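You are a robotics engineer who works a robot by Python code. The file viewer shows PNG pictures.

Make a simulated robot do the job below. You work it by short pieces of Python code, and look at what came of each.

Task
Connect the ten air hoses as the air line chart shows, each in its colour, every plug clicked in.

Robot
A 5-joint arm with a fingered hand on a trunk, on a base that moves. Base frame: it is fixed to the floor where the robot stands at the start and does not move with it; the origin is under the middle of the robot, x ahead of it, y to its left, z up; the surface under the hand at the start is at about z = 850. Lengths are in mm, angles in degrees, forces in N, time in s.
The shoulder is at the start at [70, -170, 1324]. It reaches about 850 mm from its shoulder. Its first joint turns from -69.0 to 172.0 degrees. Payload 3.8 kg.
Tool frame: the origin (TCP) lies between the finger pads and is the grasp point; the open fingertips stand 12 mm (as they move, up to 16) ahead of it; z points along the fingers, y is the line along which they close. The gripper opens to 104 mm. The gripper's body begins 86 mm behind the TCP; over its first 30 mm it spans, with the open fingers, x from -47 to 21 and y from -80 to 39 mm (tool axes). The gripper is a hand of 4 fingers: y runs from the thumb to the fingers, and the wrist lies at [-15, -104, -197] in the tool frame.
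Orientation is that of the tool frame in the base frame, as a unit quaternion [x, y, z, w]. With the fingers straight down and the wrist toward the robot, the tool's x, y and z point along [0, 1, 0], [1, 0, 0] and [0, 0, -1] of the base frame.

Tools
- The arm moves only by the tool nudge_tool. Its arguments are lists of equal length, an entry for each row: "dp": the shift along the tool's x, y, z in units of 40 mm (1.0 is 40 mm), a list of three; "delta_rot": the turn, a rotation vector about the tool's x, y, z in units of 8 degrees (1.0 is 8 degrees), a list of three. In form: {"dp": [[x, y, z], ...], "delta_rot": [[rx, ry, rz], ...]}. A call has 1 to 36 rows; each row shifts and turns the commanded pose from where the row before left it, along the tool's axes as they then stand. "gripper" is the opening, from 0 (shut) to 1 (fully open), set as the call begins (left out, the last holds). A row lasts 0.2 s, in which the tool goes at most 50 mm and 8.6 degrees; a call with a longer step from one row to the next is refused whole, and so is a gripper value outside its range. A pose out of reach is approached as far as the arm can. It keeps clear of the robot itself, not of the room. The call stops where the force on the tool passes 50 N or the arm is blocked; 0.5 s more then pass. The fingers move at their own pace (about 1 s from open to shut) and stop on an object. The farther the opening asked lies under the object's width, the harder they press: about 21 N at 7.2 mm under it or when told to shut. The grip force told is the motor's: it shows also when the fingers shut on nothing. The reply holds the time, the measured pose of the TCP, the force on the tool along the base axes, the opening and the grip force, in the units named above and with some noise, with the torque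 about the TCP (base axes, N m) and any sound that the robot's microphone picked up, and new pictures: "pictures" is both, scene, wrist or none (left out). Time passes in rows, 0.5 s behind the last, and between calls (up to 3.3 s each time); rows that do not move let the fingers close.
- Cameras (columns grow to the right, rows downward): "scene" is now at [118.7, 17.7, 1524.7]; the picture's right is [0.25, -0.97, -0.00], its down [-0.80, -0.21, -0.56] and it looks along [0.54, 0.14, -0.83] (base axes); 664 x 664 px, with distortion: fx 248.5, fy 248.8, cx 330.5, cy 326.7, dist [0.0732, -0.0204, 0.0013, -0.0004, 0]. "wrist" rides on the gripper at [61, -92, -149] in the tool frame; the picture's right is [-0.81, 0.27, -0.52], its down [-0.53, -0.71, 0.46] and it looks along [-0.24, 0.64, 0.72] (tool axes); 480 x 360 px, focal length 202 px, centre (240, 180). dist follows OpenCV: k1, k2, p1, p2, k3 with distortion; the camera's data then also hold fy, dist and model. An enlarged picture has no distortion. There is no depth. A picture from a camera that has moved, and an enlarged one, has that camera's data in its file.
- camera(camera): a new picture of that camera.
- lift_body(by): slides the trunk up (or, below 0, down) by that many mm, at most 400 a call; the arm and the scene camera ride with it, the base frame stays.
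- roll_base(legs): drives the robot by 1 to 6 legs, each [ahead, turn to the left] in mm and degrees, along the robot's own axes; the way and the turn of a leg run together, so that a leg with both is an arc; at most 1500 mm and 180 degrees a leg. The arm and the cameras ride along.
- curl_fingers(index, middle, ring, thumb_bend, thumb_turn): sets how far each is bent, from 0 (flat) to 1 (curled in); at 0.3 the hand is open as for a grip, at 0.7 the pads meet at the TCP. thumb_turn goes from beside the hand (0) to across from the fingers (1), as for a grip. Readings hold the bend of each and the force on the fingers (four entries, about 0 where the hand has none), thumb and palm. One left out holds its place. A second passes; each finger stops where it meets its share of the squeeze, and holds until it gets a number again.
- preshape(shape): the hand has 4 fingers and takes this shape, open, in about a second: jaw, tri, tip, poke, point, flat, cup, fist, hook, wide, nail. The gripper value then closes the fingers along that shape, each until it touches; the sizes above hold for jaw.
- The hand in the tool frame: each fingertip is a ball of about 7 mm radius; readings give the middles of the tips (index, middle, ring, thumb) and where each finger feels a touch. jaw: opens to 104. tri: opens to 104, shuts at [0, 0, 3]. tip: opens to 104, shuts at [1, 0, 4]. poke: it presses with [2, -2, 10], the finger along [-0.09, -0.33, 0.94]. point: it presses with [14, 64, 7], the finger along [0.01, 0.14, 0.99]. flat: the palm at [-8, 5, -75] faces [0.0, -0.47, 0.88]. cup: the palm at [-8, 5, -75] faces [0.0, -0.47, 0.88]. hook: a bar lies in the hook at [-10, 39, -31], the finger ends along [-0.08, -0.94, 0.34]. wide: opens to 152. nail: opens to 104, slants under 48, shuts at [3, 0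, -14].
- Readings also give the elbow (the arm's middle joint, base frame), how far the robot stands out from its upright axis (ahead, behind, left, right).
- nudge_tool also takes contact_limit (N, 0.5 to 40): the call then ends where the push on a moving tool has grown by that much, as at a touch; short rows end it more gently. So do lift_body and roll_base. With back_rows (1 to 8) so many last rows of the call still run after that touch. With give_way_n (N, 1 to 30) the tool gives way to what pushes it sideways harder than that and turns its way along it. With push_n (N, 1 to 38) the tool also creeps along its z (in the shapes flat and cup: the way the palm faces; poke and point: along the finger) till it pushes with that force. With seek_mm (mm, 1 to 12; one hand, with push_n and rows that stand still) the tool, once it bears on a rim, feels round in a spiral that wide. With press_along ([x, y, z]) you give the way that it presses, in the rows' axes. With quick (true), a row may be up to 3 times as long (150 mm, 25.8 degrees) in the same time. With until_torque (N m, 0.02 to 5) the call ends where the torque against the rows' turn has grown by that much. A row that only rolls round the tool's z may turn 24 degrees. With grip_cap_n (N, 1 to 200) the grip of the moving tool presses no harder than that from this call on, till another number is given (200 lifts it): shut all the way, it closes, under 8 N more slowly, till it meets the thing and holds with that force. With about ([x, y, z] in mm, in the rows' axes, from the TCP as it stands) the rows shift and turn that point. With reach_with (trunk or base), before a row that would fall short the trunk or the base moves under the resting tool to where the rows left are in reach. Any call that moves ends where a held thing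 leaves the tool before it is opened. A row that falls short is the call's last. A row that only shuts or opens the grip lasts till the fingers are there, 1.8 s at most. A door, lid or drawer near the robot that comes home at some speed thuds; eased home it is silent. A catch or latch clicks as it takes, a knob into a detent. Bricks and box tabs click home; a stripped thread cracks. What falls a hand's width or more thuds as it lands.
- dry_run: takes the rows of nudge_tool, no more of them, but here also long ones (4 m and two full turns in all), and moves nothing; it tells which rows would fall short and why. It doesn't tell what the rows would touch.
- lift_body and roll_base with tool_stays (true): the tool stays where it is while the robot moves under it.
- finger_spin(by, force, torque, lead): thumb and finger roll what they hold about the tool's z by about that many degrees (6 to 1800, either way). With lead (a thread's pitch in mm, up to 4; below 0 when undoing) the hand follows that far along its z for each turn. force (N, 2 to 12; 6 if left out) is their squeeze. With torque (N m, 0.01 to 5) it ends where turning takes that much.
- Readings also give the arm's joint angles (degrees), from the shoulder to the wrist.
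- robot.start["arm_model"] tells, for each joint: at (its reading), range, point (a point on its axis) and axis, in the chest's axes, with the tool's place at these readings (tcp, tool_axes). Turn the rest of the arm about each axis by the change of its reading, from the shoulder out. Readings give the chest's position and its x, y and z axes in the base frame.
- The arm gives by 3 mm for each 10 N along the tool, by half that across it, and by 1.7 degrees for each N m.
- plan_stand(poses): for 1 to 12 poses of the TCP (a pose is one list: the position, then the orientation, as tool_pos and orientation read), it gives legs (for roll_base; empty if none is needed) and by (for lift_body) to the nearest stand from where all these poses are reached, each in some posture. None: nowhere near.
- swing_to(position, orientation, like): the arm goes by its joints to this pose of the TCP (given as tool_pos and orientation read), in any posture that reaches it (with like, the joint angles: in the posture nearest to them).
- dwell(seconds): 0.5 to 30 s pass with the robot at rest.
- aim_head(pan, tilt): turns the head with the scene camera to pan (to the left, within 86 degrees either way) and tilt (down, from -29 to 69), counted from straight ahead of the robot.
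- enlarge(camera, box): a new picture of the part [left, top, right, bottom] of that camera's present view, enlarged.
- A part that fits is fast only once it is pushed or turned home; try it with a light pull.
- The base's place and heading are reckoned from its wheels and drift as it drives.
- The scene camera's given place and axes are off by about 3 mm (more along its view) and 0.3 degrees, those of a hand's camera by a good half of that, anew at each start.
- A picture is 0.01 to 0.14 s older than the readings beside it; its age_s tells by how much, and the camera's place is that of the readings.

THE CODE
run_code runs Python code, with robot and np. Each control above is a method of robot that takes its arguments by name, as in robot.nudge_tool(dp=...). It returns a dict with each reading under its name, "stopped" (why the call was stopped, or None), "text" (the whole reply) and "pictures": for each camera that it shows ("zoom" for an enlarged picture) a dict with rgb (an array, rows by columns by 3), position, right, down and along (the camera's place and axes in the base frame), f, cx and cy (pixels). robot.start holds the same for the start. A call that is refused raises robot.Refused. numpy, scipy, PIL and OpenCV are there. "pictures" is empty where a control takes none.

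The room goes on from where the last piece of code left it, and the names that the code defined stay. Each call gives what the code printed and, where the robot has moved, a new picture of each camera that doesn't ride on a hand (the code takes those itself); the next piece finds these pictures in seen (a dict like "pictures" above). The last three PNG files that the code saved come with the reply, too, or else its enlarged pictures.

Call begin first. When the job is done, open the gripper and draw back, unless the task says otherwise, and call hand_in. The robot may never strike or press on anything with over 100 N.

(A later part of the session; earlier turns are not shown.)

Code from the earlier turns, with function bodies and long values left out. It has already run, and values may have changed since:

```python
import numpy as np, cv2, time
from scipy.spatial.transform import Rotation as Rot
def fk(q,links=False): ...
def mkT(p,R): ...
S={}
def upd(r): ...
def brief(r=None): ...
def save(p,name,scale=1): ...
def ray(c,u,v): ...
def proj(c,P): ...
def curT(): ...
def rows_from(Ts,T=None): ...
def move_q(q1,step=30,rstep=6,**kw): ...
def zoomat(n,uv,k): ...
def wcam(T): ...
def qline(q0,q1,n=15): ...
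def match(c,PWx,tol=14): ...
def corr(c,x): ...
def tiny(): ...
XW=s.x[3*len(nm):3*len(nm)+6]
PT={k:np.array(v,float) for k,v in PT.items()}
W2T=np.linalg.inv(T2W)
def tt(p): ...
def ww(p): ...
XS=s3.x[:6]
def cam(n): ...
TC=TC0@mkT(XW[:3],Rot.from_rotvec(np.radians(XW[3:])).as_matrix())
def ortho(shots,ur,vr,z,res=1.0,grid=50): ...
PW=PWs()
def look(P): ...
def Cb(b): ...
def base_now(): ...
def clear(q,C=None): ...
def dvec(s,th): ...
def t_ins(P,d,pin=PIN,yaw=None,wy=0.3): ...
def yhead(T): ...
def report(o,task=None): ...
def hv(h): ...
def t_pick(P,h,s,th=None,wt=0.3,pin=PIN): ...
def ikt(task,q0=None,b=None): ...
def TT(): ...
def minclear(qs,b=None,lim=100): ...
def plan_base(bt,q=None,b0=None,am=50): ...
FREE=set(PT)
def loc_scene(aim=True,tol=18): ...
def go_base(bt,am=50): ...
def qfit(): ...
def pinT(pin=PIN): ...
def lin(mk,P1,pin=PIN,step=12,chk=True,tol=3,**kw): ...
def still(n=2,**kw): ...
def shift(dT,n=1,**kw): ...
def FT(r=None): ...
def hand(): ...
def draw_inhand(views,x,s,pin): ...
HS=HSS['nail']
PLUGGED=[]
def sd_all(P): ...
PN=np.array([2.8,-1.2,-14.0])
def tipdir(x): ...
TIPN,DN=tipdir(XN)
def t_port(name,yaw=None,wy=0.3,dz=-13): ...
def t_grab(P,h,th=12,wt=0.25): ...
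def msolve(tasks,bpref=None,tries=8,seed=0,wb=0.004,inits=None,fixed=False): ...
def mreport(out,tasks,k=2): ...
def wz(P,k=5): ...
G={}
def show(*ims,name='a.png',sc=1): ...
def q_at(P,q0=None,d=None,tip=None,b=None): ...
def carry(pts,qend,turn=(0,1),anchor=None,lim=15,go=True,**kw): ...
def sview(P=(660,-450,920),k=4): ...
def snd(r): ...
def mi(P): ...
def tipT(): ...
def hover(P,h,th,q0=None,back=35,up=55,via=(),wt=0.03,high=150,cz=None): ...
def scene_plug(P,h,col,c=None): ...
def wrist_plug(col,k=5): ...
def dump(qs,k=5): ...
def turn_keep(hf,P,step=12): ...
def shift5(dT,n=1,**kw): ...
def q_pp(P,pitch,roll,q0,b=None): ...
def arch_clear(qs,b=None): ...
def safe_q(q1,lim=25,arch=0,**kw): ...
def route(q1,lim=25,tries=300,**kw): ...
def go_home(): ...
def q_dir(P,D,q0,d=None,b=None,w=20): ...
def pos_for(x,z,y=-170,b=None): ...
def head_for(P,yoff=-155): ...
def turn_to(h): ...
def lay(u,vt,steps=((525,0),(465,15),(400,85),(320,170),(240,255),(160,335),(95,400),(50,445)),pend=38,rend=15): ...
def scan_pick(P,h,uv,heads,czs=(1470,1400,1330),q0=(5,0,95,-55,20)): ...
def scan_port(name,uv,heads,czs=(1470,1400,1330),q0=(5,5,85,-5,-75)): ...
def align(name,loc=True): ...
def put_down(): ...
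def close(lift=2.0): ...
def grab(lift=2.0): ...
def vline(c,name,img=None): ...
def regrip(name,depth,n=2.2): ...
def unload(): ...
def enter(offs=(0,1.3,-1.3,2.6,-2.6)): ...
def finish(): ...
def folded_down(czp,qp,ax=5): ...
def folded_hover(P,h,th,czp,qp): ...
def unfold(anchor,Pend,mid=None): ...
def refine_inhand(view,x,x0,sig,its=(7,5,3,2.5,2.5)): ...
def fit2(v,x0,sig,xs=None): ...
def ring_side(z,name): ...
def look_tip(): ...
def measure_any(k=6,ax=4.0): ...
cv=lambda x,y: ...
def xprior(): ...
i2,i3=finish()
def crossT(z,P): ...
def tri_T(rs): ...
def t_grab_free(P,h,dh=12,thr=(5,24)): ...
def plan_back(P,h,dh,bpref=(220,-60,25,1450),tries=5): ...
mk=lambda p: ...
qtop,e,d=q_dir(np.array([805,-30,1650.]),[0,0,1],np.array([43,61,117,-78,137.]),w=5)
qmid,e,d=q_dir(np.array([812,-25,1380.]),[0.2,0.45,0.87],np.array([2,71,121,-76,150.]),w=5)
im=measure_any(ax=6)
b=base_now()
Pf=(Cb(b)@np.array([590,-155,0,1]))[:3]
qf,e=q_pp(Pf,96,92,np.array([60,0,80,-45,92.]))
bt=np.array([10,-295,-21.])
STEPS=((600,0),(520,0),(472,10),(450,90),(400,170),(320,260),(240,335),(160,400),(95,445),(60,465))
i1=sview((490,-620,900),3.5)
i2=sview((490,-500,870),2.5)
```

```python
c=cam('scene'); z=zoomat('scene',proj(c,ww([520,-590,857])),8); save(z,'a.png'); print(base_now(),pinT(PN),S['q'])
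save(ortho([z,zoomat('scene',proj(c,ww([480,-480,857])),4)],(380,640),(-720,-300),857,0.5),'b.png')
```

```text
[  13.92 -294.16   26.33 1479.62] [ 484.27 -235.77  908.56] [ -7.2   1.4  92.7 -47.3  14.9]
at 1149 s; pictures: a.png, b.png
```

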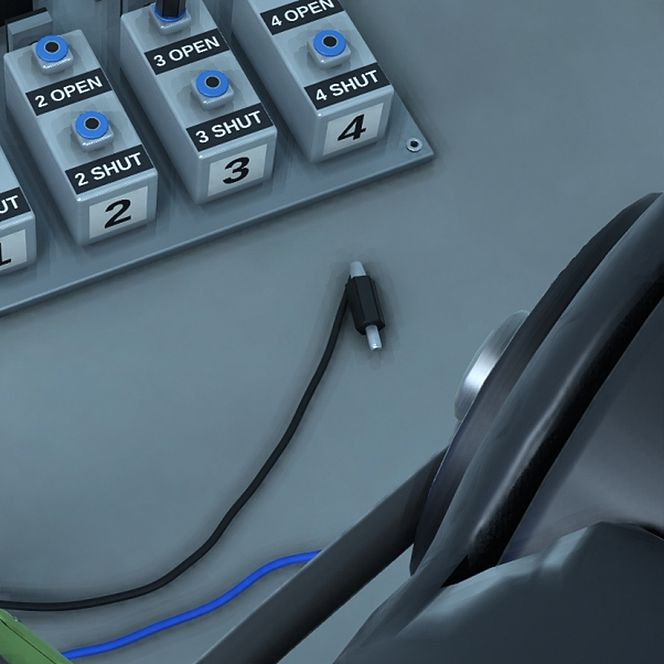

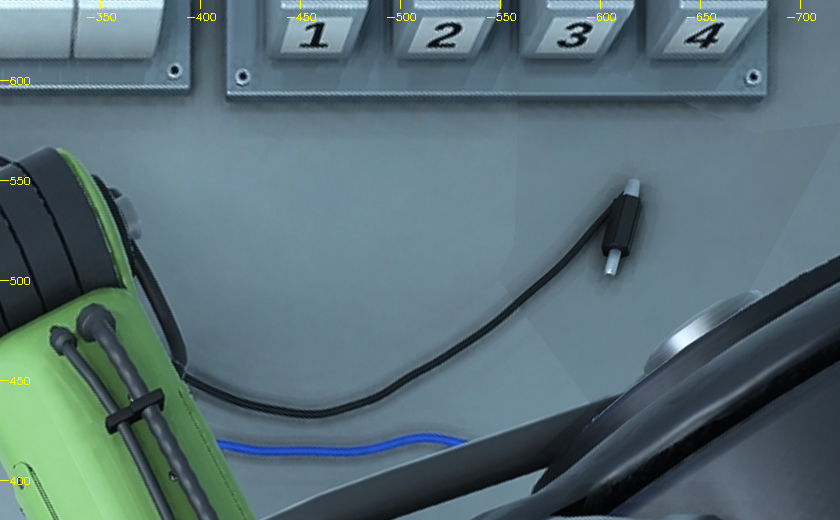

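```python
im=measure_any(ax=6.5); show(im)
b=base_now()
for hd in (15,20,26,32):
  for cz in (1470,1420,1370):
    bb=np.r_[b[:2],hd,cz]; q,e=ikt(t_port('A2'),np.array([5,5,85,-5,-75.]),bb); report((e,bb,q))
```

```text
inhand [ 3.35 -0.31 -0.72  9.27  0.77 -0.28] score 0.47 [0.45, 0.47, 0.45, 0.45] touch [[3.0, 5.0, -10.8], [2.5, -8.1, -10.0]]
cost 2.8 b [  14. -294.   15. 1470.] q [ 35.  -6.  11.  33. -88.] yh 72 err 0.0 {'hand-blocks': 5, 'self': 19} {}
cost 0.0 b [  14. -294.   15. 1420.] q [ 20.  -8.  48.  13. -90.] yh 71 err 0.0 {'hand-blocks': 6, 'self': -19} {}
cost 0.0 b [  14. -294.   15. 1370.] q [ 16.  -9.  65.   0. -92.] yh 71 err 0.0 {'hand-blocks': 6, 'self': -18} {}
cost 0.0 b [  14. -294.   20. 1470.] q [ 27.  -2.  25.  30. -85.] yh 74 err 0.0 {'hand-blocks': 5, 'self': 10} {}
cost 0.0 b [  14. -294.   20. 1420.] q [ 17.  -3.  54.  11. -86.] yh 74 err 0.0 {'hand-blocks': 5, 'self': 5} {}
cost 0.0 b [  14. -294.   20. 1370.] q [ 13.  -3.  70.  -1. -86.] yh 74 err 0.0 {'hand-blocks': 5, 'self': 7} {}
cost 0.0 b [  14. -294.   26. 1470.] q [ 20.   3.  37.  25. -80.] yh 77 err 0.0 {'hand-blocks': 3} {}
cost 0.0 b [  14. -294.   26. 1420.] q [ 12.   4.  60.   9. -79.] yh 77 err 0.0 {'hand-blocks': 2} {}
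cost 0.0 b [  14. -294.   26. 1370.] q [  9.   5.  75.  -3. -79.] yh 77 err 0.0 {'hand-blocks': 2} {}
cost 0.0 b [  14. -294.   32. 1470.] q [ 14.   9.  44.  23. -74.] yh 81 err 0.0 {'hand-blocks': 0} {}
cost 0.0 b [  14. -294.   32. 1420.] q [  8.  11.  64.   9. -72.] yh 81 err 0.0 {'hand-blocks': 0} {}
cost 0.0 b [  14. -294.   32. 1370.] q [  5.  13.  78.  -2. -70.] yh 81 err 0.0 {'hand-blocks': 0} {}
at 1149 s; pictures: a.png
```

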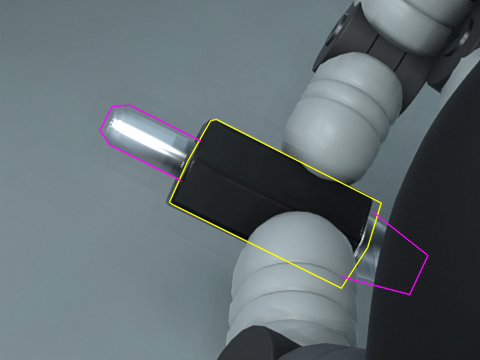

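```python
src='''
def is_cage():
    t=[t for t in (S['r'].get('touch') or []) if t]
    return len(t)>=2 and np.mean([a[2] for a in t])>-11.6
def measure_any(k=6,ax=4.0):
    z=wz(pinT(PN+dvec(1,10)*10+[0,0,3]),k); v=(z,TT()); out=[]
    if is_cage(): starts=[([a,-0.4,4.3,11,0.7,0],(2,.25,0.7,3,0.8,5)) for a in (ax,ax+1.5,ax-1.5)]
    else: starts=[([ax,-0.4,n,th,0.7,ro],(2,.2,2,8,0.6,10)) for n,ro,th in ((4.8,0,12),(1,25,11),(-1,-15,11),(1,10,0))]
    for x0,sg in starts:
        x,s=fit2(v,x0,sg); out.append((s,x))
    s,x=max(out,key=lambda o:o[0]); G['x']=x; G['tip'],G['d']=tipdir(x); G['v']=v
    print('inhand',x,'score %.2f'%s,[round(float(o[0]),2) for o in out],'cage',is_cage(),[t for t in (S['r'].get('touch') or []) if t])
    return draw_inhand([v],x,1,PN)[0]
def yaw_clear(name,yaws,tip=None,d=None):
    tip=TIPN if tip is None else tip; d=DN if d is None else d
    for y in yaws:
        ey=hv(y); ez_=np.array([0,0,-1.]); n=np.cross(d,[0,1,0]); A=np.c_[d,[0,1,0],n]; A[:,1]=np.cross(n,d); A/=np.linalg.norm(A,axis=0)
        B=np.c_[ez_,ey,np.cross(ez_,ey)]; R=B@A.T; p=PT[name]-[0,0,14]-R@tip
        H=HS[:,:3]@R.T+p; s=sd_all(H)['blocks']-HS[:,3]; i=np.argsort(s)[:3]
        print(y,[(HS[j,:3].astype(int).tolist(),round(s[j],1)) for j in i])
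'''
open('lib33.py','w').write(src); exec(src)
im=measure_any(ax=6.5); show(im)
yaw_clear('A2',(45,55,62,70,78,86),G['tip'],G['d'])
```

```text
inhand [ 3.33  0.38  0.57 10.04  1.16 -0.86] score 0.46 [0.27, 0.22, 0.46] cage True [[3.0, 5.0, -10.8], [2.5, -8.1, -10.0]]
45 [([3, -14, -13], np.float64(7.8)), ([3, 14, -13], np.float64(8.8)), ([3, -41, -52], np.float64(10.1))]
55 [([3, -14, -13], np.float64(7.8)), ([3, 14, -13], np.float64(8.8)), ([5, -36, -72], np.float64(9.7))]
62 [([10, 38, -60], np.float64(7.8)), ([3, -14, -13], np.float64(7.8)), ([1, -38, -19], np.float64(7.9))]
70 [([1, -38, -19], np.float64(2.7)), ([2, -26, -15], np.float64(5.8)), ([10, 38, -60], np.float64(6.6))]
78 [([1, -38, -19], np.float64(-2.5)), ([2, -26, -15], np.float64(3.4)), ([10, 38, -60], np.float64(6.6))]
86 [([1, -38, -19], np.float64(-7.6)), ([2, -26, -15], np.float64(1.8)), ([7, 47, -36], np.float64(5.4))]
at 1149 s; pictures: a.png
```

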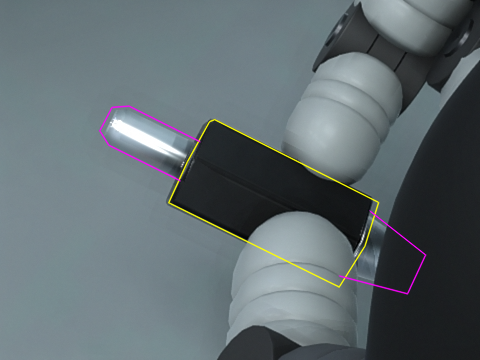

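```python
z,T=G['v']; w=wcam(curT())
print({k:(np.round(z[k],4) if k!='rgb' else 0) for k in z if k in('position','right','down','along','f','cx','cy','age_s')}); print({k:np.round(w[k],4) for k in w})
still(2); w=wcam(curT()); print(w['position'],np.round(w['along'],4))
im=measure_any(ax=6.5); show(im,G['v'][0])
```

```text
{'position': array([ 443.98,  -46.24, 1051.16]), 'right': array([ 0.75, -0.52,  0.41]), 'down': array([-0.27, -0.8 , -0.53]), 'along': array([ 0.6 ,  0.28, -0.75]), 'f': np.float64(1212.7), 'cx': np.float64(312.0), 'cy': np.float64(6.0), 'age_s': np.float64(0.032)}
{'position': array([ 441.3 ,  -45.81, 1050.09]), 'right': array([ 0.75, -0.52,  0.41]), 'down': array([-0.28, -0.8 , -0.53]), 'along': array([ 0.6 ,  0.28, -0.75]), 'f': np.float64(202.1), 'cx': np.int64(240), 'cy': np.int64(180)}
[ 441.3   -45.81 1050.09] [ 0.6   0.28 -0.75]
inhand [ 3.42 -0.01  2.3  13.56  0.7  -9.17] score 0.26 [0.26, 0.22, 0.21] cage True [[3.0, 5.2, -11.1], [1.8, -8.4, -8.5]]
at 1149 s; pictures: scene, a.png
```

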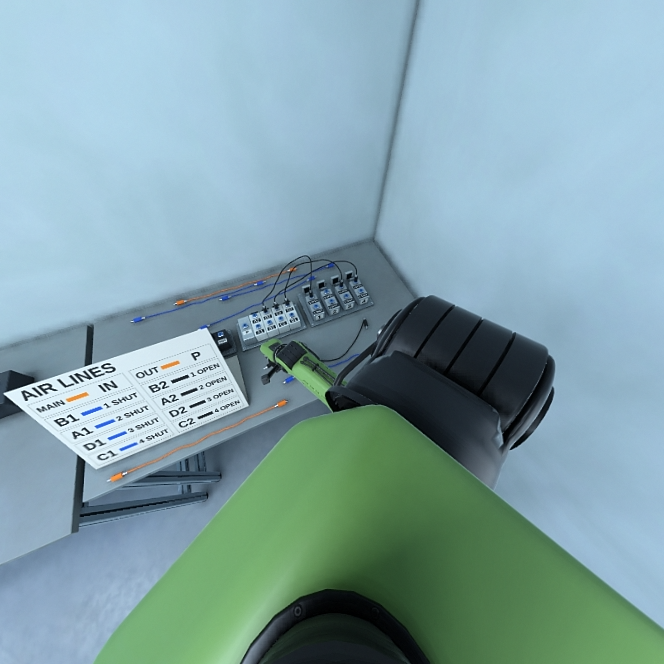

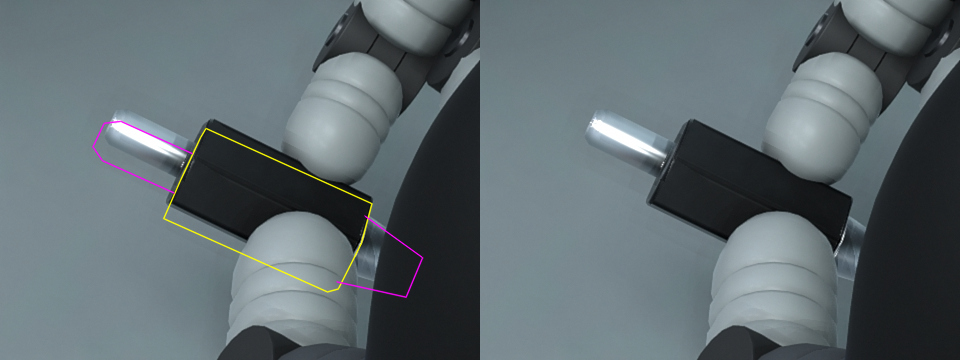

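```python
print(XS,globals().get('XW'),TC)
for i in range(3):
    z=robot.enlarge(camera='wrist',box=[188,179,268,239])['pictures']['zoom']; T=curT()
    print(T[:3,:3].T@(np.array(z['position'])-T[:3,3]),np.round(T[:3,:3].T@np.array(z['along']),4))
brief(); tiny()
```

```text
[-1.71 -2.51 -4.01 -0.02 -0.17  0.31] [ 1.06  0.14  2.53 -0.19  0.09  0.01] [[  -0.81   -0.53   -0.25   59.56]
 [   0.27   -0.72    0.64  -90.65]
 [  -0.52    0.45    0.73 -150.02]
 [   0.      0.      0.      1.  ]]
[  59.3   -90.62 -152.79] [-0.24  0.65  0.72]
[  59.3   -90.62 -152.79] [-0.24  0.65  0.72]
[  59.3   -90.62 -152.79] [-0.24  0.65  0.72]
t 1149.0 p [537.6, -20.0, 894.1] q [ -7.2   1.4  92.7 -47.3  14.9] F [0.4, 0.3, -0.8] w 6.1 ff 9.8 base [128.4, -258.2, 49.5] cz 1479.4 stop None
   >> mean force: [0.21, -0.35, 0.13] | touch: [[3.0, 5.2, -11.1], -, -, [1.8, -8.4, -8.5]] | joints allow a turn about the tool's z of: [0.0, 0.0]
at 1149 s; pictures: t.png
```

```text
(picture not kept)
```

```python
def camoff():
    z=cam('wrist'); T=curT(); R=T[:3,:3].T@np.array([z['right'],z['down'],z['along']]).T
    return T[:3,:3].T@(np.array(z['position'])-T[:3,3])-TC[:3,3], np.degrees(Rot.from_matrix(R@TC[:3,:3].T).as_rotvec())
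print(camoff())
for d in ([0,0,10],[0,0,10],[10,0,10]):
    shift(d); print(camoff(),S['p'],S['r']['chest position']); still(2); print(camoff(),S['p'])
r=upd(robot.nudge_tool(dp=[[0,0,0]],delta_rot=[[0,0,0]],pictures='wrist')); z=r['pictures']['wrist']; T=curT(); print(T[:3,:3].T@(np.array(z['position'])-T[:3,3]))
tiny()
```

```text
(array([-1.81,  1.86, -1.42]), array([-0.01,  0.01, -0.13]))
(array([-1.69, -0.27,  0.5 ]), array([-0.12,  0.05, -0.14])) [538.2 -20.3 905.4] [127.0, -260.1, 1479.4]
(array([-1.67, -0.13,  0.5 ]), array([-0.09,  0.03, -0.14])) [538.2 -20.3 905.2]
(array([-0.12,  0.94,  1.72]), array([-0.17, -0.03, -0.14])) [537.  -20.7 915. ] [127.1, -260.1, 1479.4]
(array([-0.19,  0.88,  1.61]), array([-0.16, -0.03, -0.15])) [537.  -20.5 914.8]
(array([-1.65,  2.71,  0.57]), array([ 0.11, -0.07, -0.09])) [546.4 -15.7 924.4] [126.8, -259.1, 1479.4]
(array([-1.65,  2.71,  0.57]), array([ 0.09, -0.08, -0.08])) [546.4 -15.8 924. ]
[  59.46  -89.76 -150.81]
at 1153 s; pictures: scene, t.png
```

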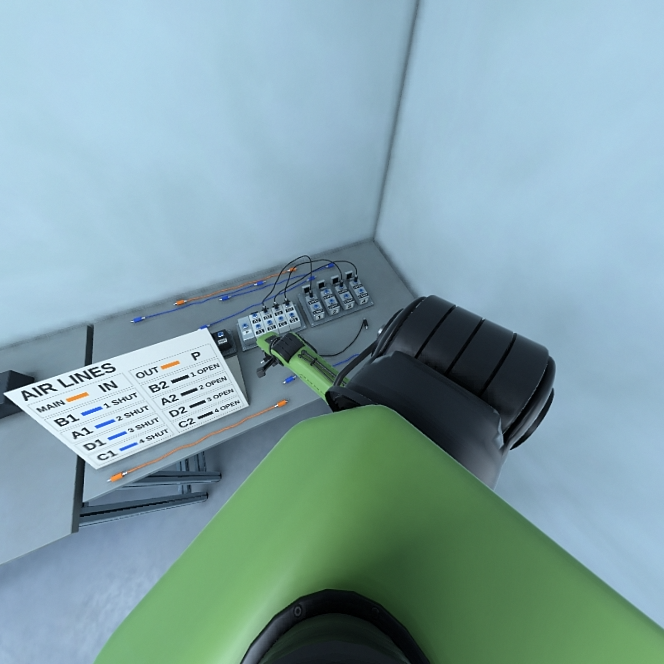

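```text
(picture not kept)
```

```python
def Tcam(z):
    M=mkT(z['position'],np.array([z['right'],z['down'],z['along']]).T); return M@np.linalg.inv(TC)
lin(lambda p:t_pick(p,90,1,15,wt=0.003,pin=PN),[520,-250,960],pin=PN,tol=8)
for d in ([0,0,10],[0,0,10],[0,0,10],[0,0,-10],[0,0,-10],[0,0,-10]):
    shift(d); still(1)
    z=wz(PT['C1'],4); m=match(z,{n:PW[n] for n in FREE},8); Tc=Tcam(z); T=curT()
    e1=[];e2=[]
    z2=dict(z); M=T@TC; z2.update(position=M[:3,3],right=M[:3,0],down=M[:3,1],along=M[:3,2])
    for n,u,v in m:
        for zz,e in ((z,e1),(z2,e2)):
            o,dd=ray(zz,u,v); w=PW[n]-o; e.append(W2T[:3,:3]@(w-dd*(w@dd)))
    print(len(m),'tool',tt(T[:3,3]),'cam',tt(Tc[:3,3]),'err cam',np.mean(e1,0),'err tool',np.mean(e2,0))
save(z,'a.png')
```

```text
1 tool [ 522.75 -251.27  955.12] cam [ 523.51 -250.55  955.26] err cam [-0.47  1.16 -0.46] err tool [0.   1.81 0.03]
1 tool [ 521.73 -249.85  964.92] cam [ 522.93 -250.54  964.57] err cam [-0.22  1.51 -0.2 ] err tool [0.34 0.74 0.34]
1 tool [ 522.68 -249.17  976.12] cam [ 522.79 -250.12  974.08] err cam [0.33 2.18 0.31] err tool [-0.41  1.05 -0.37]
1 tool [ 522.07 -248.8   966.02] cam [ 523.32 -249.36  964.73] err cam [0.07 1.34 0.08] err tool [0.15 0.88 0.15]
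1 tool [ 522.28 -250.08  955.72] cam [ 523.87 -248.59  954.78] err cam [-0.06  0.32 -0.05] err tool [0.15 1.63 0.17]
1 tool [ 523.08 -249.99  945.02] cam [ 525.08 -249.64  945.26] err cam [-0.7   1.1  -0.73] err tool [0.2  1.38 0.23]
at 1161 s; pictures: scene, a.png
```

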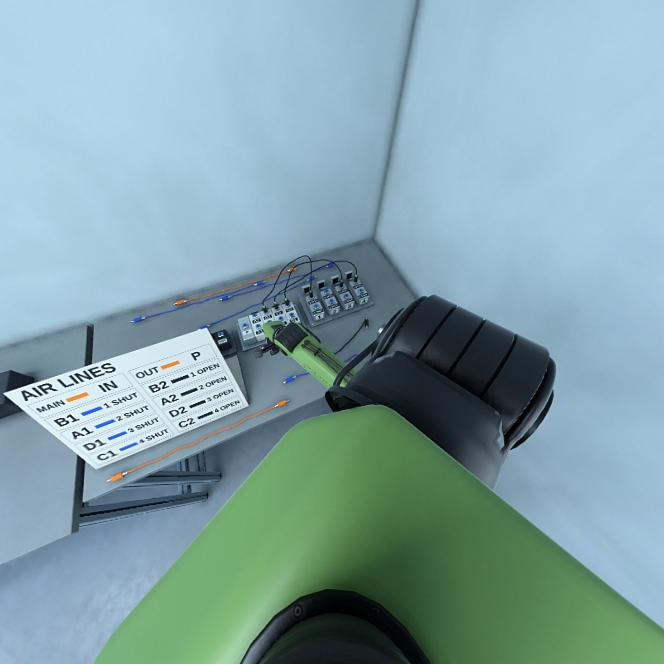

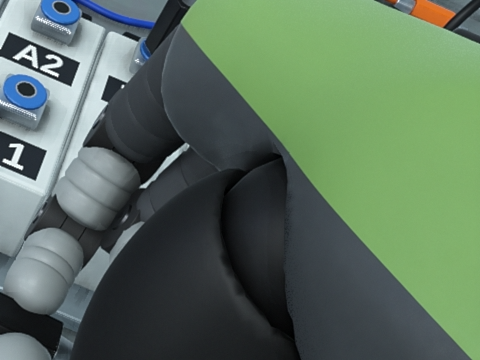

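```python
offs=[]
for i in range(20):
    shift([0,0,6 if i%2==0 else -6]); offs.append(np.r_[camoff()[0],camoff()[1]])
offs=np.array(offs); print(offs.mean(0),offs.std(0))
src='''
def rigid(c):
    M=curT()@TC; c=dict(c); c['raw_position']=c['position']; c.update(position=M[:3,3],right=M[:3,0],down=M[:3,1],along=M[:3,2]); return c
def zoom(n,box):
    c=corr(robot.enlarge(camera=n,box=[int(b) for b in box])['pictures']['zoom'],XW if n=='wrist' else XS)
    return rigid(c) if n=='wrist' else c
'''
TC_old=TC.copy(); TC=TC.copy(); TC[:3,3]+=offs.mean(0)[:3]; TC[:3,:3]=Rot.from_rotvec(np.radians(offs.mean(0)[3:])).as_matrix()@TC[:3,:3]
open('lib34.py','w').write(src); exec(src)
ims=[]
for i in range(3):
    shift([0,0,6 if i%2==0 else -6]); ims.append(measure_any(ax=6))
show(*ims)
```

```text
[ 0.07  1.61  1.24  0.03 -0.14 -0.05] [0.74 1.16 0.75 0.06 0.07 0.11]
inhand [ 5.36 -0.06  3.19 11.17  1.   -2.79] score 0.48 [0.48, 0.48, 0.48] cage True [[3.0, 4.9, -9.8], [1.2, -8.3, -7.9]]
inhand [ 5.27 -0.08  3.22 10.82  0.78 -3.42] score 0.46 [0.46, 0.46, 0.46] cage True [[3.2, 5.6, -9.6], [2.1, -7.4, -7.6]]
inhand [ 5.37 -0.06  3.18 11.25  1.   -2.7 ] score 0.47 [0.47, 0.47, 0.47] cage True [[2.6, 5.0, -10.2], [1.9, -7.4, -7.7]]
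at 1173 s; pictures: scene, a.png
```

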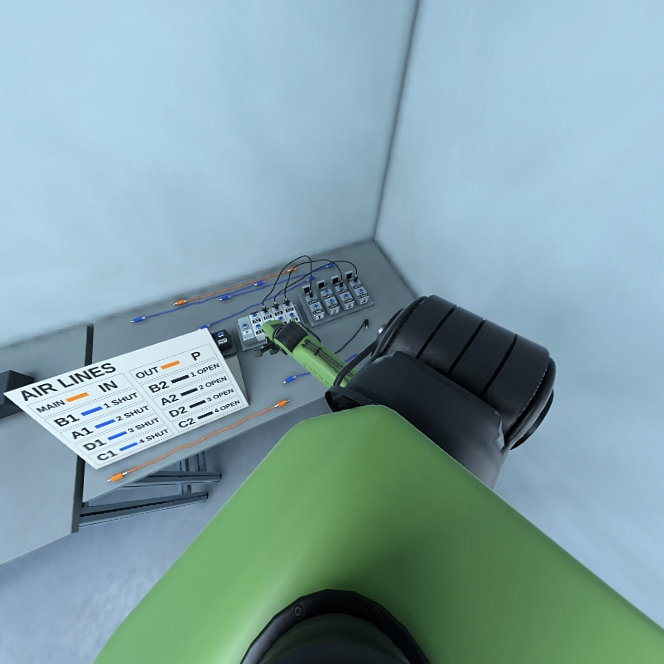

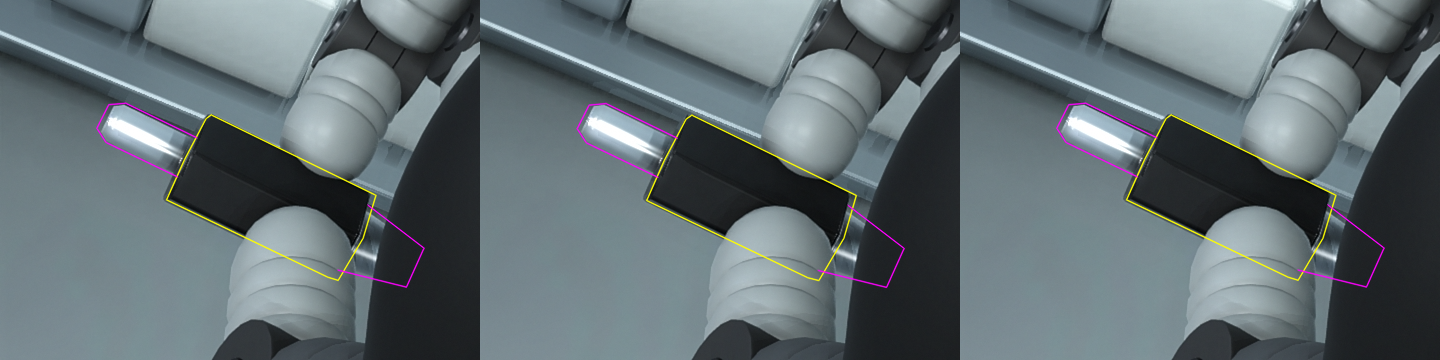

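```python
yaw_clear('A2',(55,62,66,70,74),G['tip'],G['d'])
tk=t_ins(PT['A2']-[0,0,14],G['d'],pin=G['tip'],yaw=64,wy=0.3)
o=msolve([tk],bpref=np.r_[base_now()[:3],1420],tries=3); mreport(o,[tk],2)
b=base_now()
for dv in (0,60,120):
  for hd in (8,14,20):
    bb=np.r_[b[0]+dv*np.cos(np.radians(b[2])),b[1]+dv*np.sin(np.radians(b[2])),hd,1440]; q,e=ikt(t_port('A2'),np.array([5,5,85,-5,-75.]),bb); report((e,bb,q))
```

```text
55 [([3, -14, -13], np.float64(9.6)), ([3, 14, -13], np.float64(10.9)), ([3, -41, -52], np.float64(12.9))]
62 [([3, -14, -13], np.float64(9.6)), ([1, -38, -19], np.float64(10.5)), ([3, 14, -13], np.float64(10.9))]
66 [([1, -38, -19], np.float64(7.9)), ([2, -26, -15], np.float64(9.6)), ([3, -14, -13], np.float64(9.6))]
70 [([1, -38, -19], np.float64(5.3)), ([2, -26, -15], np.float64(8.1)), ([3, -14, -13], np.float64(9.6))]
74 [([1, -38, -19], np.float64(2.7)), ([2, -26, -15], np.float64(6.6)), ([3, -14, -13], np.float64(9.6))]
cost 0.2 b [  17. -175.   10. 1291.] q [ 11.  -3.  89. -19. -87.] yh 64 err 0.0 {'hand-blocks': 9, 'self': 10} {}

cost 0.2 b [ -72. -175.   13. 1405.] q [ 37.   2.  22.  21. -82.] yh 64 err 0.0 {'hand-blocks': 9} {}

cost 0.7 b [  11. -296.    8. 1440.] q [ 37. -13.  10.  33. -93.] yh 70 err 0.0 {'hand-blocks': 7, 'self': 15} {}
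cost 0.0 b [  11. -296.   14. 1440.] q [ 25.  -8.  34.  22. -91.] yh 71 err 0.0 {'hand-blocks': 6, 'self': -15} {}
cost 0.0 b [  11. -296.   20. 1440.] q [ 20.  -2.  44.  17. -86.] yh 74 err 0.0 {'hand-blocks': 5, 'self': 3} {}
cost 0.0 b [  65. -269.    8. 1440.] q [ 14. -14.  50.  17. -97.] yh 66 err 0.0 {'hand-blocks': 9, 'self': -29} {}
cost 0.0 b [  65. -269.   14. 1440.] q [ 10.  -8.  57.  14. -92.] yh 69 err 0.0 {'hand-blocks': 7, 'self': -11} {}
cost 0.0 b [  65. -269.   20. 1440.] q [  7.  -2.  63.  12. -86.] yh 73 err 0.0 {'hand-blocks': 5, 'self': 15} {}
cost 0.0 b [ 119. -243.    8. 1440.] q [  2. -15.  65.  14. -98.] yh 63 err 0.0 {'hand-blocks': 9, 'self': -17} {}
cost 0.0 b [ 119. -243.   14. 1440.] q [ -1.  -9.  71.  11. -92.] yh 68 err 0.0 {'hand-blocks': 8, 'self': -3} {}
cost 0.0 b [ 119. -243.   20. 1440.] q [ -4.  -2.  75.  10. -85.] yh 73 err 0.0 {'hand-blocks': 5, 'self': 20} {}
at 1173 s; pictures: none, as the robot has not moved
```

```python
q1,e=q_at([480,-290,985],q0=np.array([0,5,100,-25,-80.])); print(q1,e,minclear([q1]))
carry([],q1); hand()
r=upd(robot.roll_base(legs=[[110,0]])); print(r['stopped'],base_now(),tipT())
turn_keep(12.5,np.array([570,-230,985.]),step=7)
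c=loc_scene(); hand(); show(sview((520,-520,860),4),measure_any(ax=5.3),sc=1.5)
```

```text
[-26.     1.29 103.46   2.97 -82.8 ] 2.3345974774811648e-07 {'self': -11}
carry rows 30 poserr 0 anchor 0 {'hand-blocks': 84, 'hand-chart': 95, 'self': -11}
w 5.5 ff 9.2 fF [9.8, 0.1, 0.0, 0.0, 9.9, 0.0] tips [4.5, 8.7, -13.0] [2.6, -12.7, -14.6]
None [ 107.34 -248.18   26.31 1479.22] [ 577.63 -241.42  985.17]
[ 112.62 -244.79   19.2  1480.22] [ 577.62 -300.53  984.11] [-25.9  -0.4 103.5   2.9 -83.8] yh 72
[ 112.21 -246.25   12.26 1479.62] [ 565.51 -347.41  985.2 ] [-25.9  -0.5 103.4   3.1 -83.9] yh 65
frame: n 16 shift [ 0.99  0.01  0.03 -0.03] rms 0.04
w 5.5 ff 9.5 fF [10.0, 0.0, 0.1, 0.1, 9.9, 0.1] tips [4.5, 8.7, -13.0] [2.6, -12.7, -14.6]
inhand [ 5.34 -0.13  3.03 10.3   1.02  0.25] score 0.52 [0.52, 0.5, 0.5] cage True [[2.6, 5.6, -10.2], [2.4, -7.9, -8.4]]
at 1187 s; pictures: scene, a.png
```

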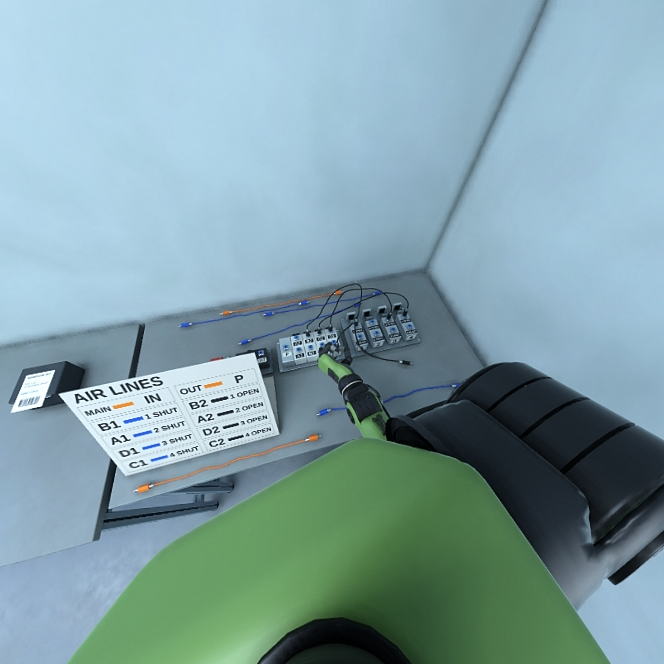

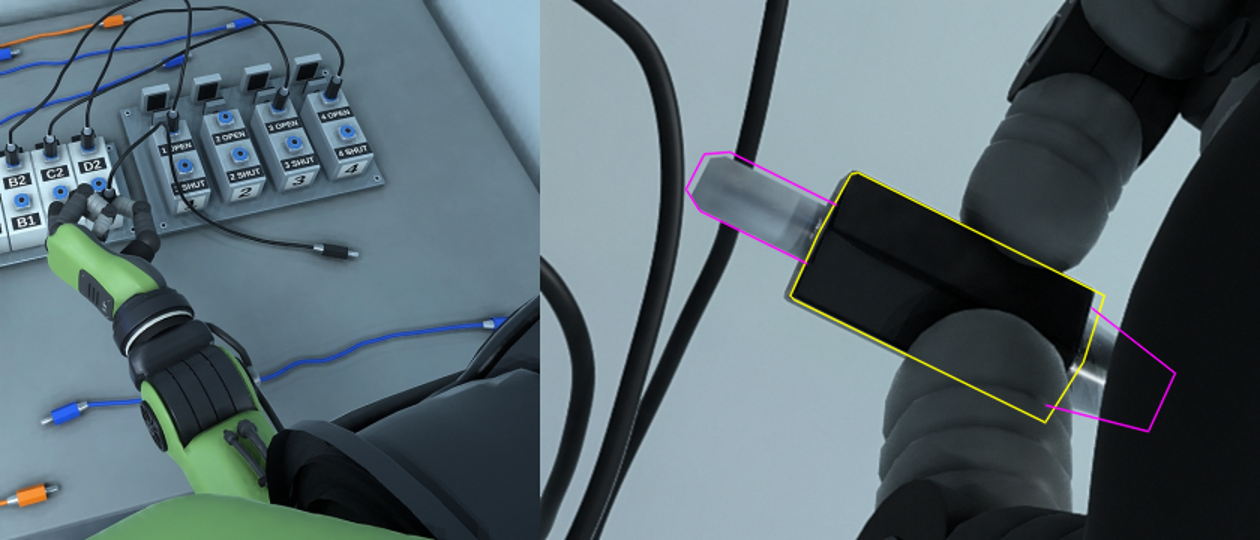

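```python
print(tipT(),S['q'],base_now())
def dry(qs,q0=None):
    q0=qfit() if q0 is None else q0; C=S['C']; dp,dr=rows_from([C@fk(q) for q in qs],C@fk(q0)); return robot.dry_run(dp=dp,delta_rot=dr)['text']
qs=[q_at(p)[0] for p in ([610,-345,985],[620,-300,985],[630,-260,985],[640,-230,985],[691,-230,960],[691,-230,897])]
for q in qs: print(q,round(clear(q)['self']))
print(dry(qs))
```

```text
[ 564.88 -345.7   983.85] [-25.9  -0.5 103.3   3.1 -83.9] [ 111.1  -246.94   12.29 1479.59]
[-18.91   0.94  98.49   1.6  -83.68] -9
[-15.7   -6.73  95.66   1.26 -91.14] -25
[-12.63 -12.38  91.97   1.92 -96.8 ] -14
[  -9.85  -15.72   88.35    2.71 -100.26] -17
[ -0.06 -10.93  74.48   6.59 -95.65] -10
[  6.36  -8.81  52.67  21.97 -93.44] -8
would fall short: row 3, 4, 5 (row 3: the arm would meet the robot's body; short by 18.0 mm and 0.0 degrees; another posture of the arm reaches the last pose; with reach_with the robot looks for a place from which the rows are in reach)
fingertips at the last pose, as now bent (base frame): [[722.0, 78.0, 926.0], [679.0, 67.0, 947.0], [675.0, 65.0, 965.0], [720.0, 56.0, 928.0]]
at 1187 s; pictures: scene
```

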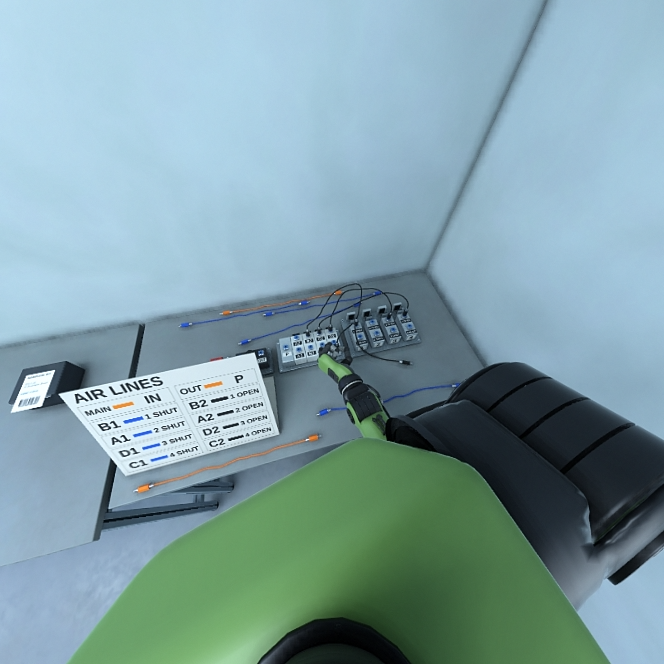

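```python
def self_ok(q):
    q0=qfit(); qs=qline(q0,np.r_[q[0],3,q[2:]],6)[1:]+qline(np.r_[q[0],3,q[2:]],q,4)[1:]
    return 'fall short' not in dry(qs).split('\n')[0].replace('no row would fall short','') 
print(dry([S['q']]))
for q0_,q2_ in ((-20,100),(-10,88),(0,72),(10,57),(20,45),(30,30),(10,85),(20,80)):
    lo=None
    for q1_ in (-2,-4,-6,-8,-10,-12,-15):
        if self_ok(np.array([q0_,q1_,q2_,80-q0_-q2_,-90.])): lo=q1_
        else: break
    print(q0_,q2_,lo)
```

```text
every row is in reach
fingertips at the last pose, as now bent (base frame): [[653.0, -79.0, 1014.0], [610.0, -88.0, 1035.0], [607.0, -90.0, 1053.0], [651.0, -100.0, 1016.0]]
-20 100 None
-10 88 -10
0 72 -10
10 57 -10
20 45 -10
30 30 -12
10 85 -10
20 80 -10
at 1187 s; pictures: scene
```

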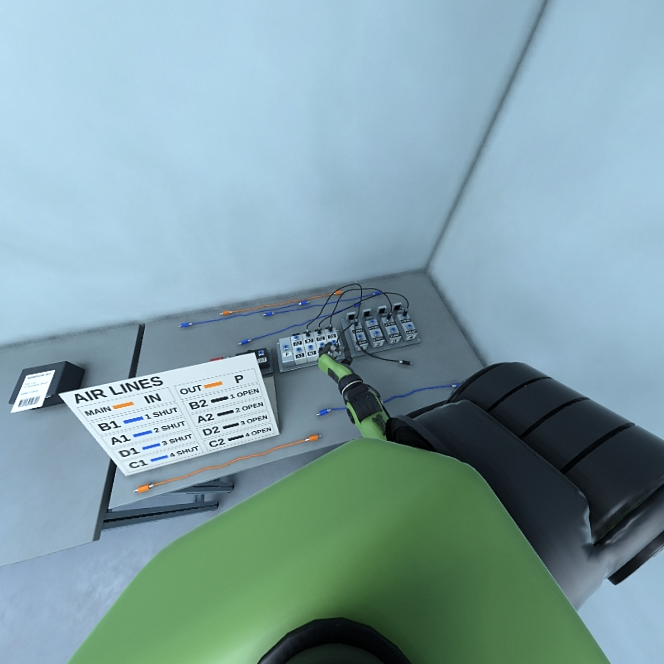

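```python
src='''
QLO=np.array([-15,-8,22,-108,-163])
def run_qs(qs,q0,**kw):
    C=S['C']; Ts=[C@fk(q) for q in qs]; p0=S['p'].copy(); want=Ts[-1][:3,3]-(C@fk(q0))[:3,3]
    dp,dr=rows_from(Ts,C@fk(q0))
    for i in range(0,len(dp),36):
        r=upd(robot.nudge_tool(dp=dp[i:i+36],delta_rot=dr[i:i+36],**kw))
        if r['stopped']: break
    e=np.linalg.norm(S['p']-p0-want)
    if not r['stopped'] and e>9: brief(); raise RuntimeError('move fell short by %.0f'%e)
    return r
'''
open('lib35.py','w').write(src); exec(src)
lin(mi,[600,-345,985],pin=G['tip']); turn_to(16.0); print(base_now(),tipT())
lin(mi,[635,-290,985],pin=G['tip']); lin(mi,[675,-236,980],pin=G['tip']); print(S['q'],yhead(TT()))
c=loc_scene(); im=align('A2'); show(im,sview((560,-450,900),3),sc=1.5)
```

```text
[ 109.46 -245.69   15.99 1479.19] [ 604.91 -313.35  985.38]
[ -6.   -7.5  85.8   2.  -92.1] 68.95475416904559
frame: n 13 shift [-0.07  0.03  0.01 -0.  ] rms 0.04
inhand [ 5.02 -0.17  3.15 10.79  1.01  0.19] score 0.53 [0.53, 0.53, 0.53] cage True [[3.2, 4.0, -10.3], [2.0, -8.4, -8.4]]
frame: n 4 shift [-1.59  1.27 -0.94 -0.02] rms 0.08
final clear {'hand-table': 30, 'hand-blocks': 5, 'self': 4} yh 70
side -0.2 depth -0.4 z 8.0 ring True sc 0.54 [ 5.08 -0.07  3.26 11.31  1.19 -0.45] [ 0.01 -0.   -1.  ]
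at 1198 s; pictures: scene, a.png
```

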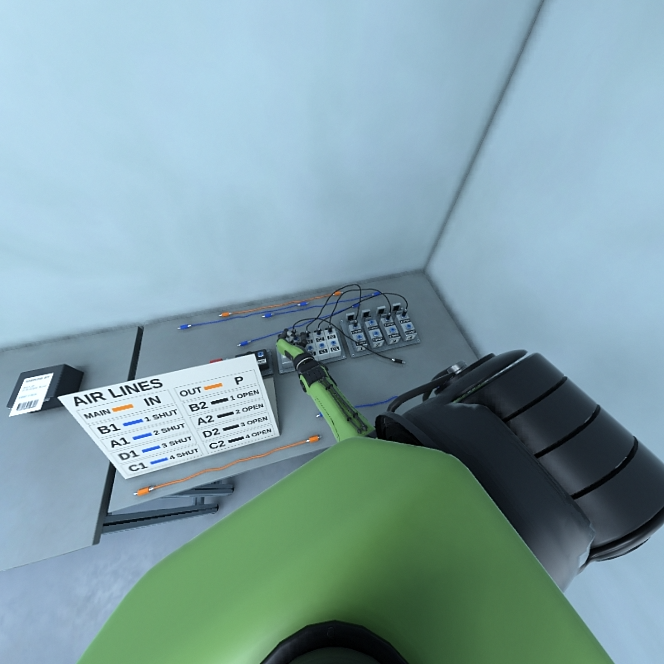

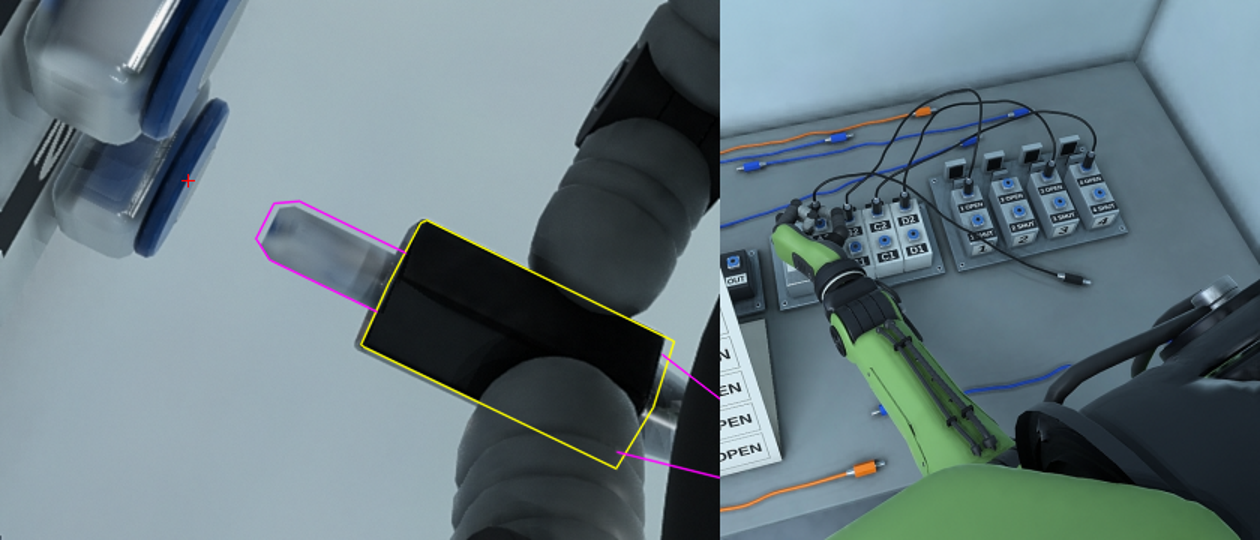

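```python
i2,i3=finish(); lin(mi,tipT()+[-50,0,40],pin=G['tip']); show(i2,i3,sview((600,-400,900),3))
```

```text
side -0.2 depth -0.9 z 7.9 ring True sc 0.54 n 3.4 th 12 tilt 1.2
  side 0.3 depth -0.2 z 1.7 ring False sc 0.54 n 3.3 th 13 tilt 1.9
probe 0 depth -4.9 [-1.06 -0.87  3.83]
  side 0.3 depth 0.3 z 1.5 ring True sc 0.55 n 3.2 th 11 tilt 1.7
  side -0.2 depth -2.2 z 4.1 ring True sc 0.56 n 3.3 th 12 tilt 2.7
probe 1.3 depth -5.2 [0.27 0.95 3.91]
['heard: snap']
-6.8:5(-0,1) -7.7:7(-1,0) -8.8:10(-2,-0) -9.4:11(-2,0) -12.2:13(-1,-0) -15.4:9(-1,-0) grip 5.4 21.2 [[3.3, 4.4, -9.6], None, None, [2.7, -9.2, -9.5]]
pull [-0.83  0.29 -4.86] rose 0.9 []
t 1230.4 p [690.2, 68.7, 960.5] q [ -5.8 -10.2  76.3   7.7 -95.5] F [0.1, 0.4, -0.1] w 23.1 ff 0.1 base [200.6, -176.3, 39.3] cz 1478.5 stop None
   >> out of reach, approached as far as the arm can: row 5 (row 5: the arm would meet the robot's body; short by 4.0 mm and 0.0 degrees) | joints allow a turn about the tool's z of: [10.0, 0.0]
Traceback (most recent call last):
  File "code164", line 1, in <module>
    i2,i3=finish(); lin(mi,tipT()+[-50,0,40],pin=G['tip']); show(i2,i3,sview((600,-400,900),3))
          ~~~~~~^^
RuntimeError: move fell short by 25
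at 1230 s; pictures: scene, 1479_zoom.png, 1482_zoom.png, 1511_zoom.png
```

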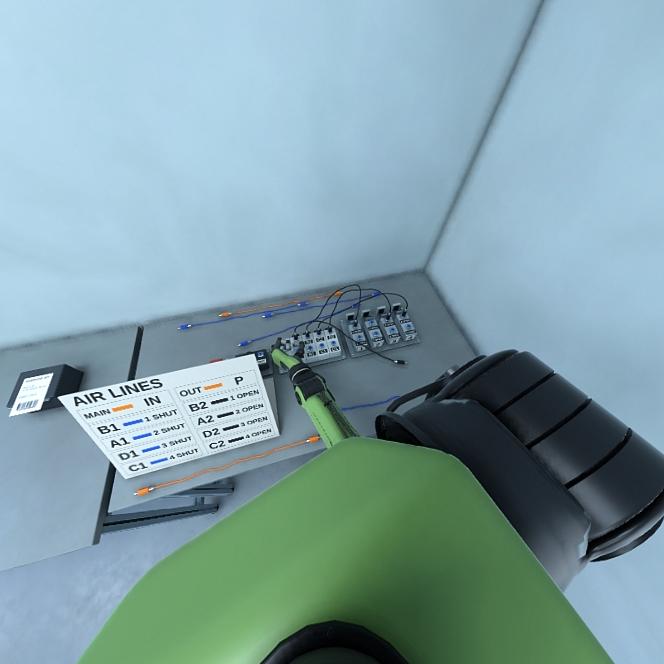

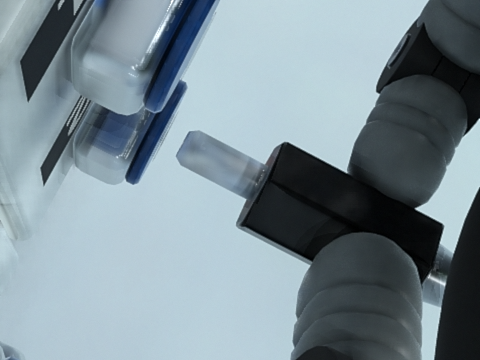

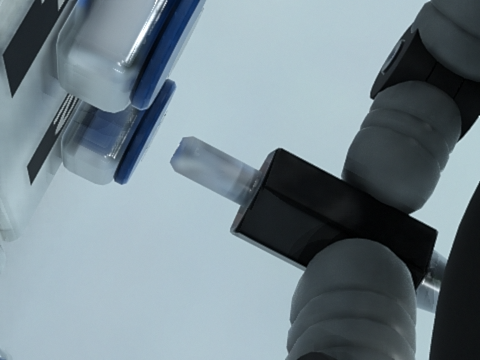

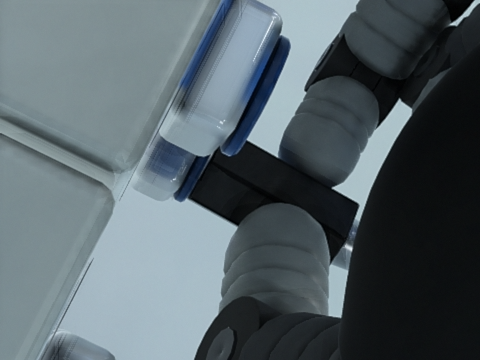

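```python
print(PLUGGED,tipT())
q=S['q'].copy(); q1=np.array([-6,-8.5,98,-12,-93.]); print((Cb(base_now())@fk(q1))[:3,3],minclear(qline(q,q1)))
move_q(q1); brief(); q2=np.array([-8,-5,125,-40,-90.]); move_q(q2); go_home()
c=look(ww([560,-500,880])); z=sview((600,-450,900),3); 
z2=zoomat('scene',proj(c,ww([530,-580,857])),8); save(ortho([z2],(450,620),(-680,-480),857,0.4),'b.png'); show(z,sc=1.8)
```

```text
['D2', '3O', 'C2', '4O', 'B2', '1O', 'A2'] [ 650.95 -213.68  930.59]
[ 696.12 -238.55 1066.63] {'hand-table': 71, 'hand-blocks': 33, 'arm-chart': 76, 'hand-chart': 65, 'self': -7}
t 1231.7 p [729.7, 63.0, 1066.2] q [ -6.   -8.5  98.1 -12.3 -93.2] F [0.3, 0.3, 0.1] w 23.1 ff 0.0 base [200.6, -176.3, 39.3] cz 1478.5 stop None
   >> joints allow a turn about the tool's z of: [10.0, 0.0]
at 1238 s; pictures: scene, b.png, a.png
```

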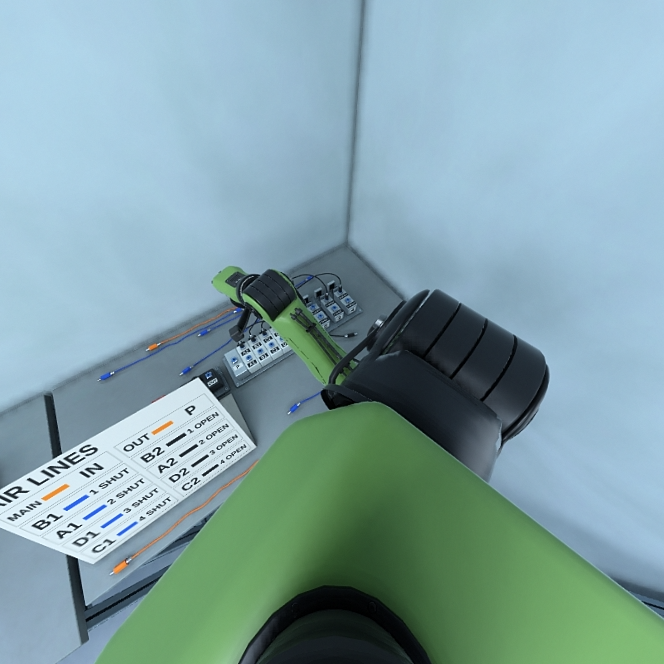

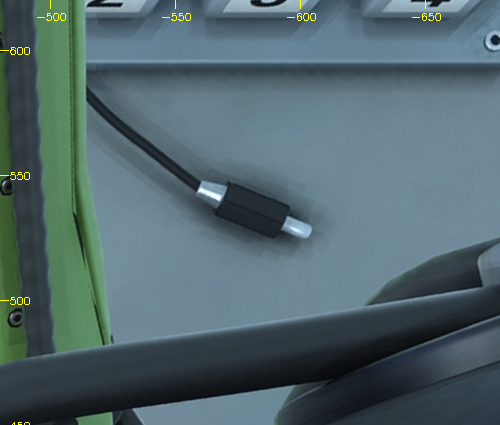

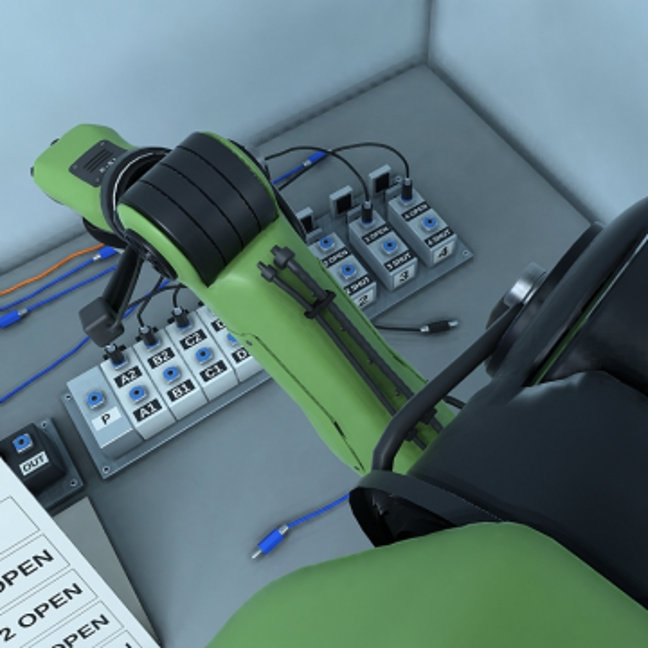

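```python
P,h,im=scene_plug((536,-580),-112,'black',c)
yaw_clear('2O',(55,65,75,85,95,105))
tks=[t_grab(P,h,22),t_port('2O',yaw=80,wy=0.1)]
o=msolve(tks,bpref=(110,-350,12,1450),tries=5); mreport(o,tks,3); show(im)
```

```text
scene plug [ 536.85 -580.22  856.5 ] -112.0 0.62
55 [([7, 47, -36], np.float64(-7.2)), ([10, 38, -60], np.float64(2.5)), ([5, 40, -25], np.float64(6.7))]
65 [([7, 47, -36], np.float64(-8.6)), ([5, 40, -25], np.float64(2.8)), ([-11, 33, -30], np.float64(7.1))]
75 [([7, 47, -36], np.float64(-0.5)), ([5, 40, -25], np.float64(3.2)), ([3, -14, -13], np.float64(8.0))]
85 [([5, 40, -25], np.float64(7.6)), ([3, -14, -13], np.float64(8.0)), ([7, 47, -36], np.float64(9.1))]
95 [([3, -14, -13], np.float64(8.0)), ([1, -38, -19], np.float64(10.2)), ([3, 14, -13], np.float64(10.4))]
105 [([2, -40, -35], np.float64(7.2)), ([3, -14, -13], np.float64(8.0)), ([1, -38, -19], np.float64(9.0))]
cost 30.7 b [ 142. -195.    5. 1419.] q [  36.   19.   21. -101. -162.] yh 158 err 1.3 {'hand-table': 0, 'arm-blocks': 34, 'hand-blocks': 13} {}
cost 30.7 b [ 142. -195.    5. 1228.] q [-17.  51. 111.  -8. -35.] yh 68 err 1.3 {'hand-blocks': -6} {'chest': 60}

cost 36.8 b [  79. -421.    6. 1392.] q [  43.    1.   22. -108. -145.] yh 158 err 0.6 {'hand-table': 0, 'arm-blocks': 35, 'hand-blocks': 16} {}
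cost 36.8 b [  79. -421.    6. 1452.] q [  7.  -4.  59.  15. -87.] yh 60 err 2.0 {'hand-blocks': -9, 'self': 9} {}

cost 36.9 b [  78. -419.    6. 1391.] q [  43.    1.   22. -108. -145.] yh 158 err 0.6 {'hand-table': 0, 'arm-blocks': 35, 'hand-blocks': 16} {}
cost 36.9 b [  78. -419.    6. 1399.] q [  3.  -4.  76.   2. -87.] yh 60 err 2.1 {'hand-blocks': -9, 'self': 9} {}
at 1238 s; pictures: a.png
```

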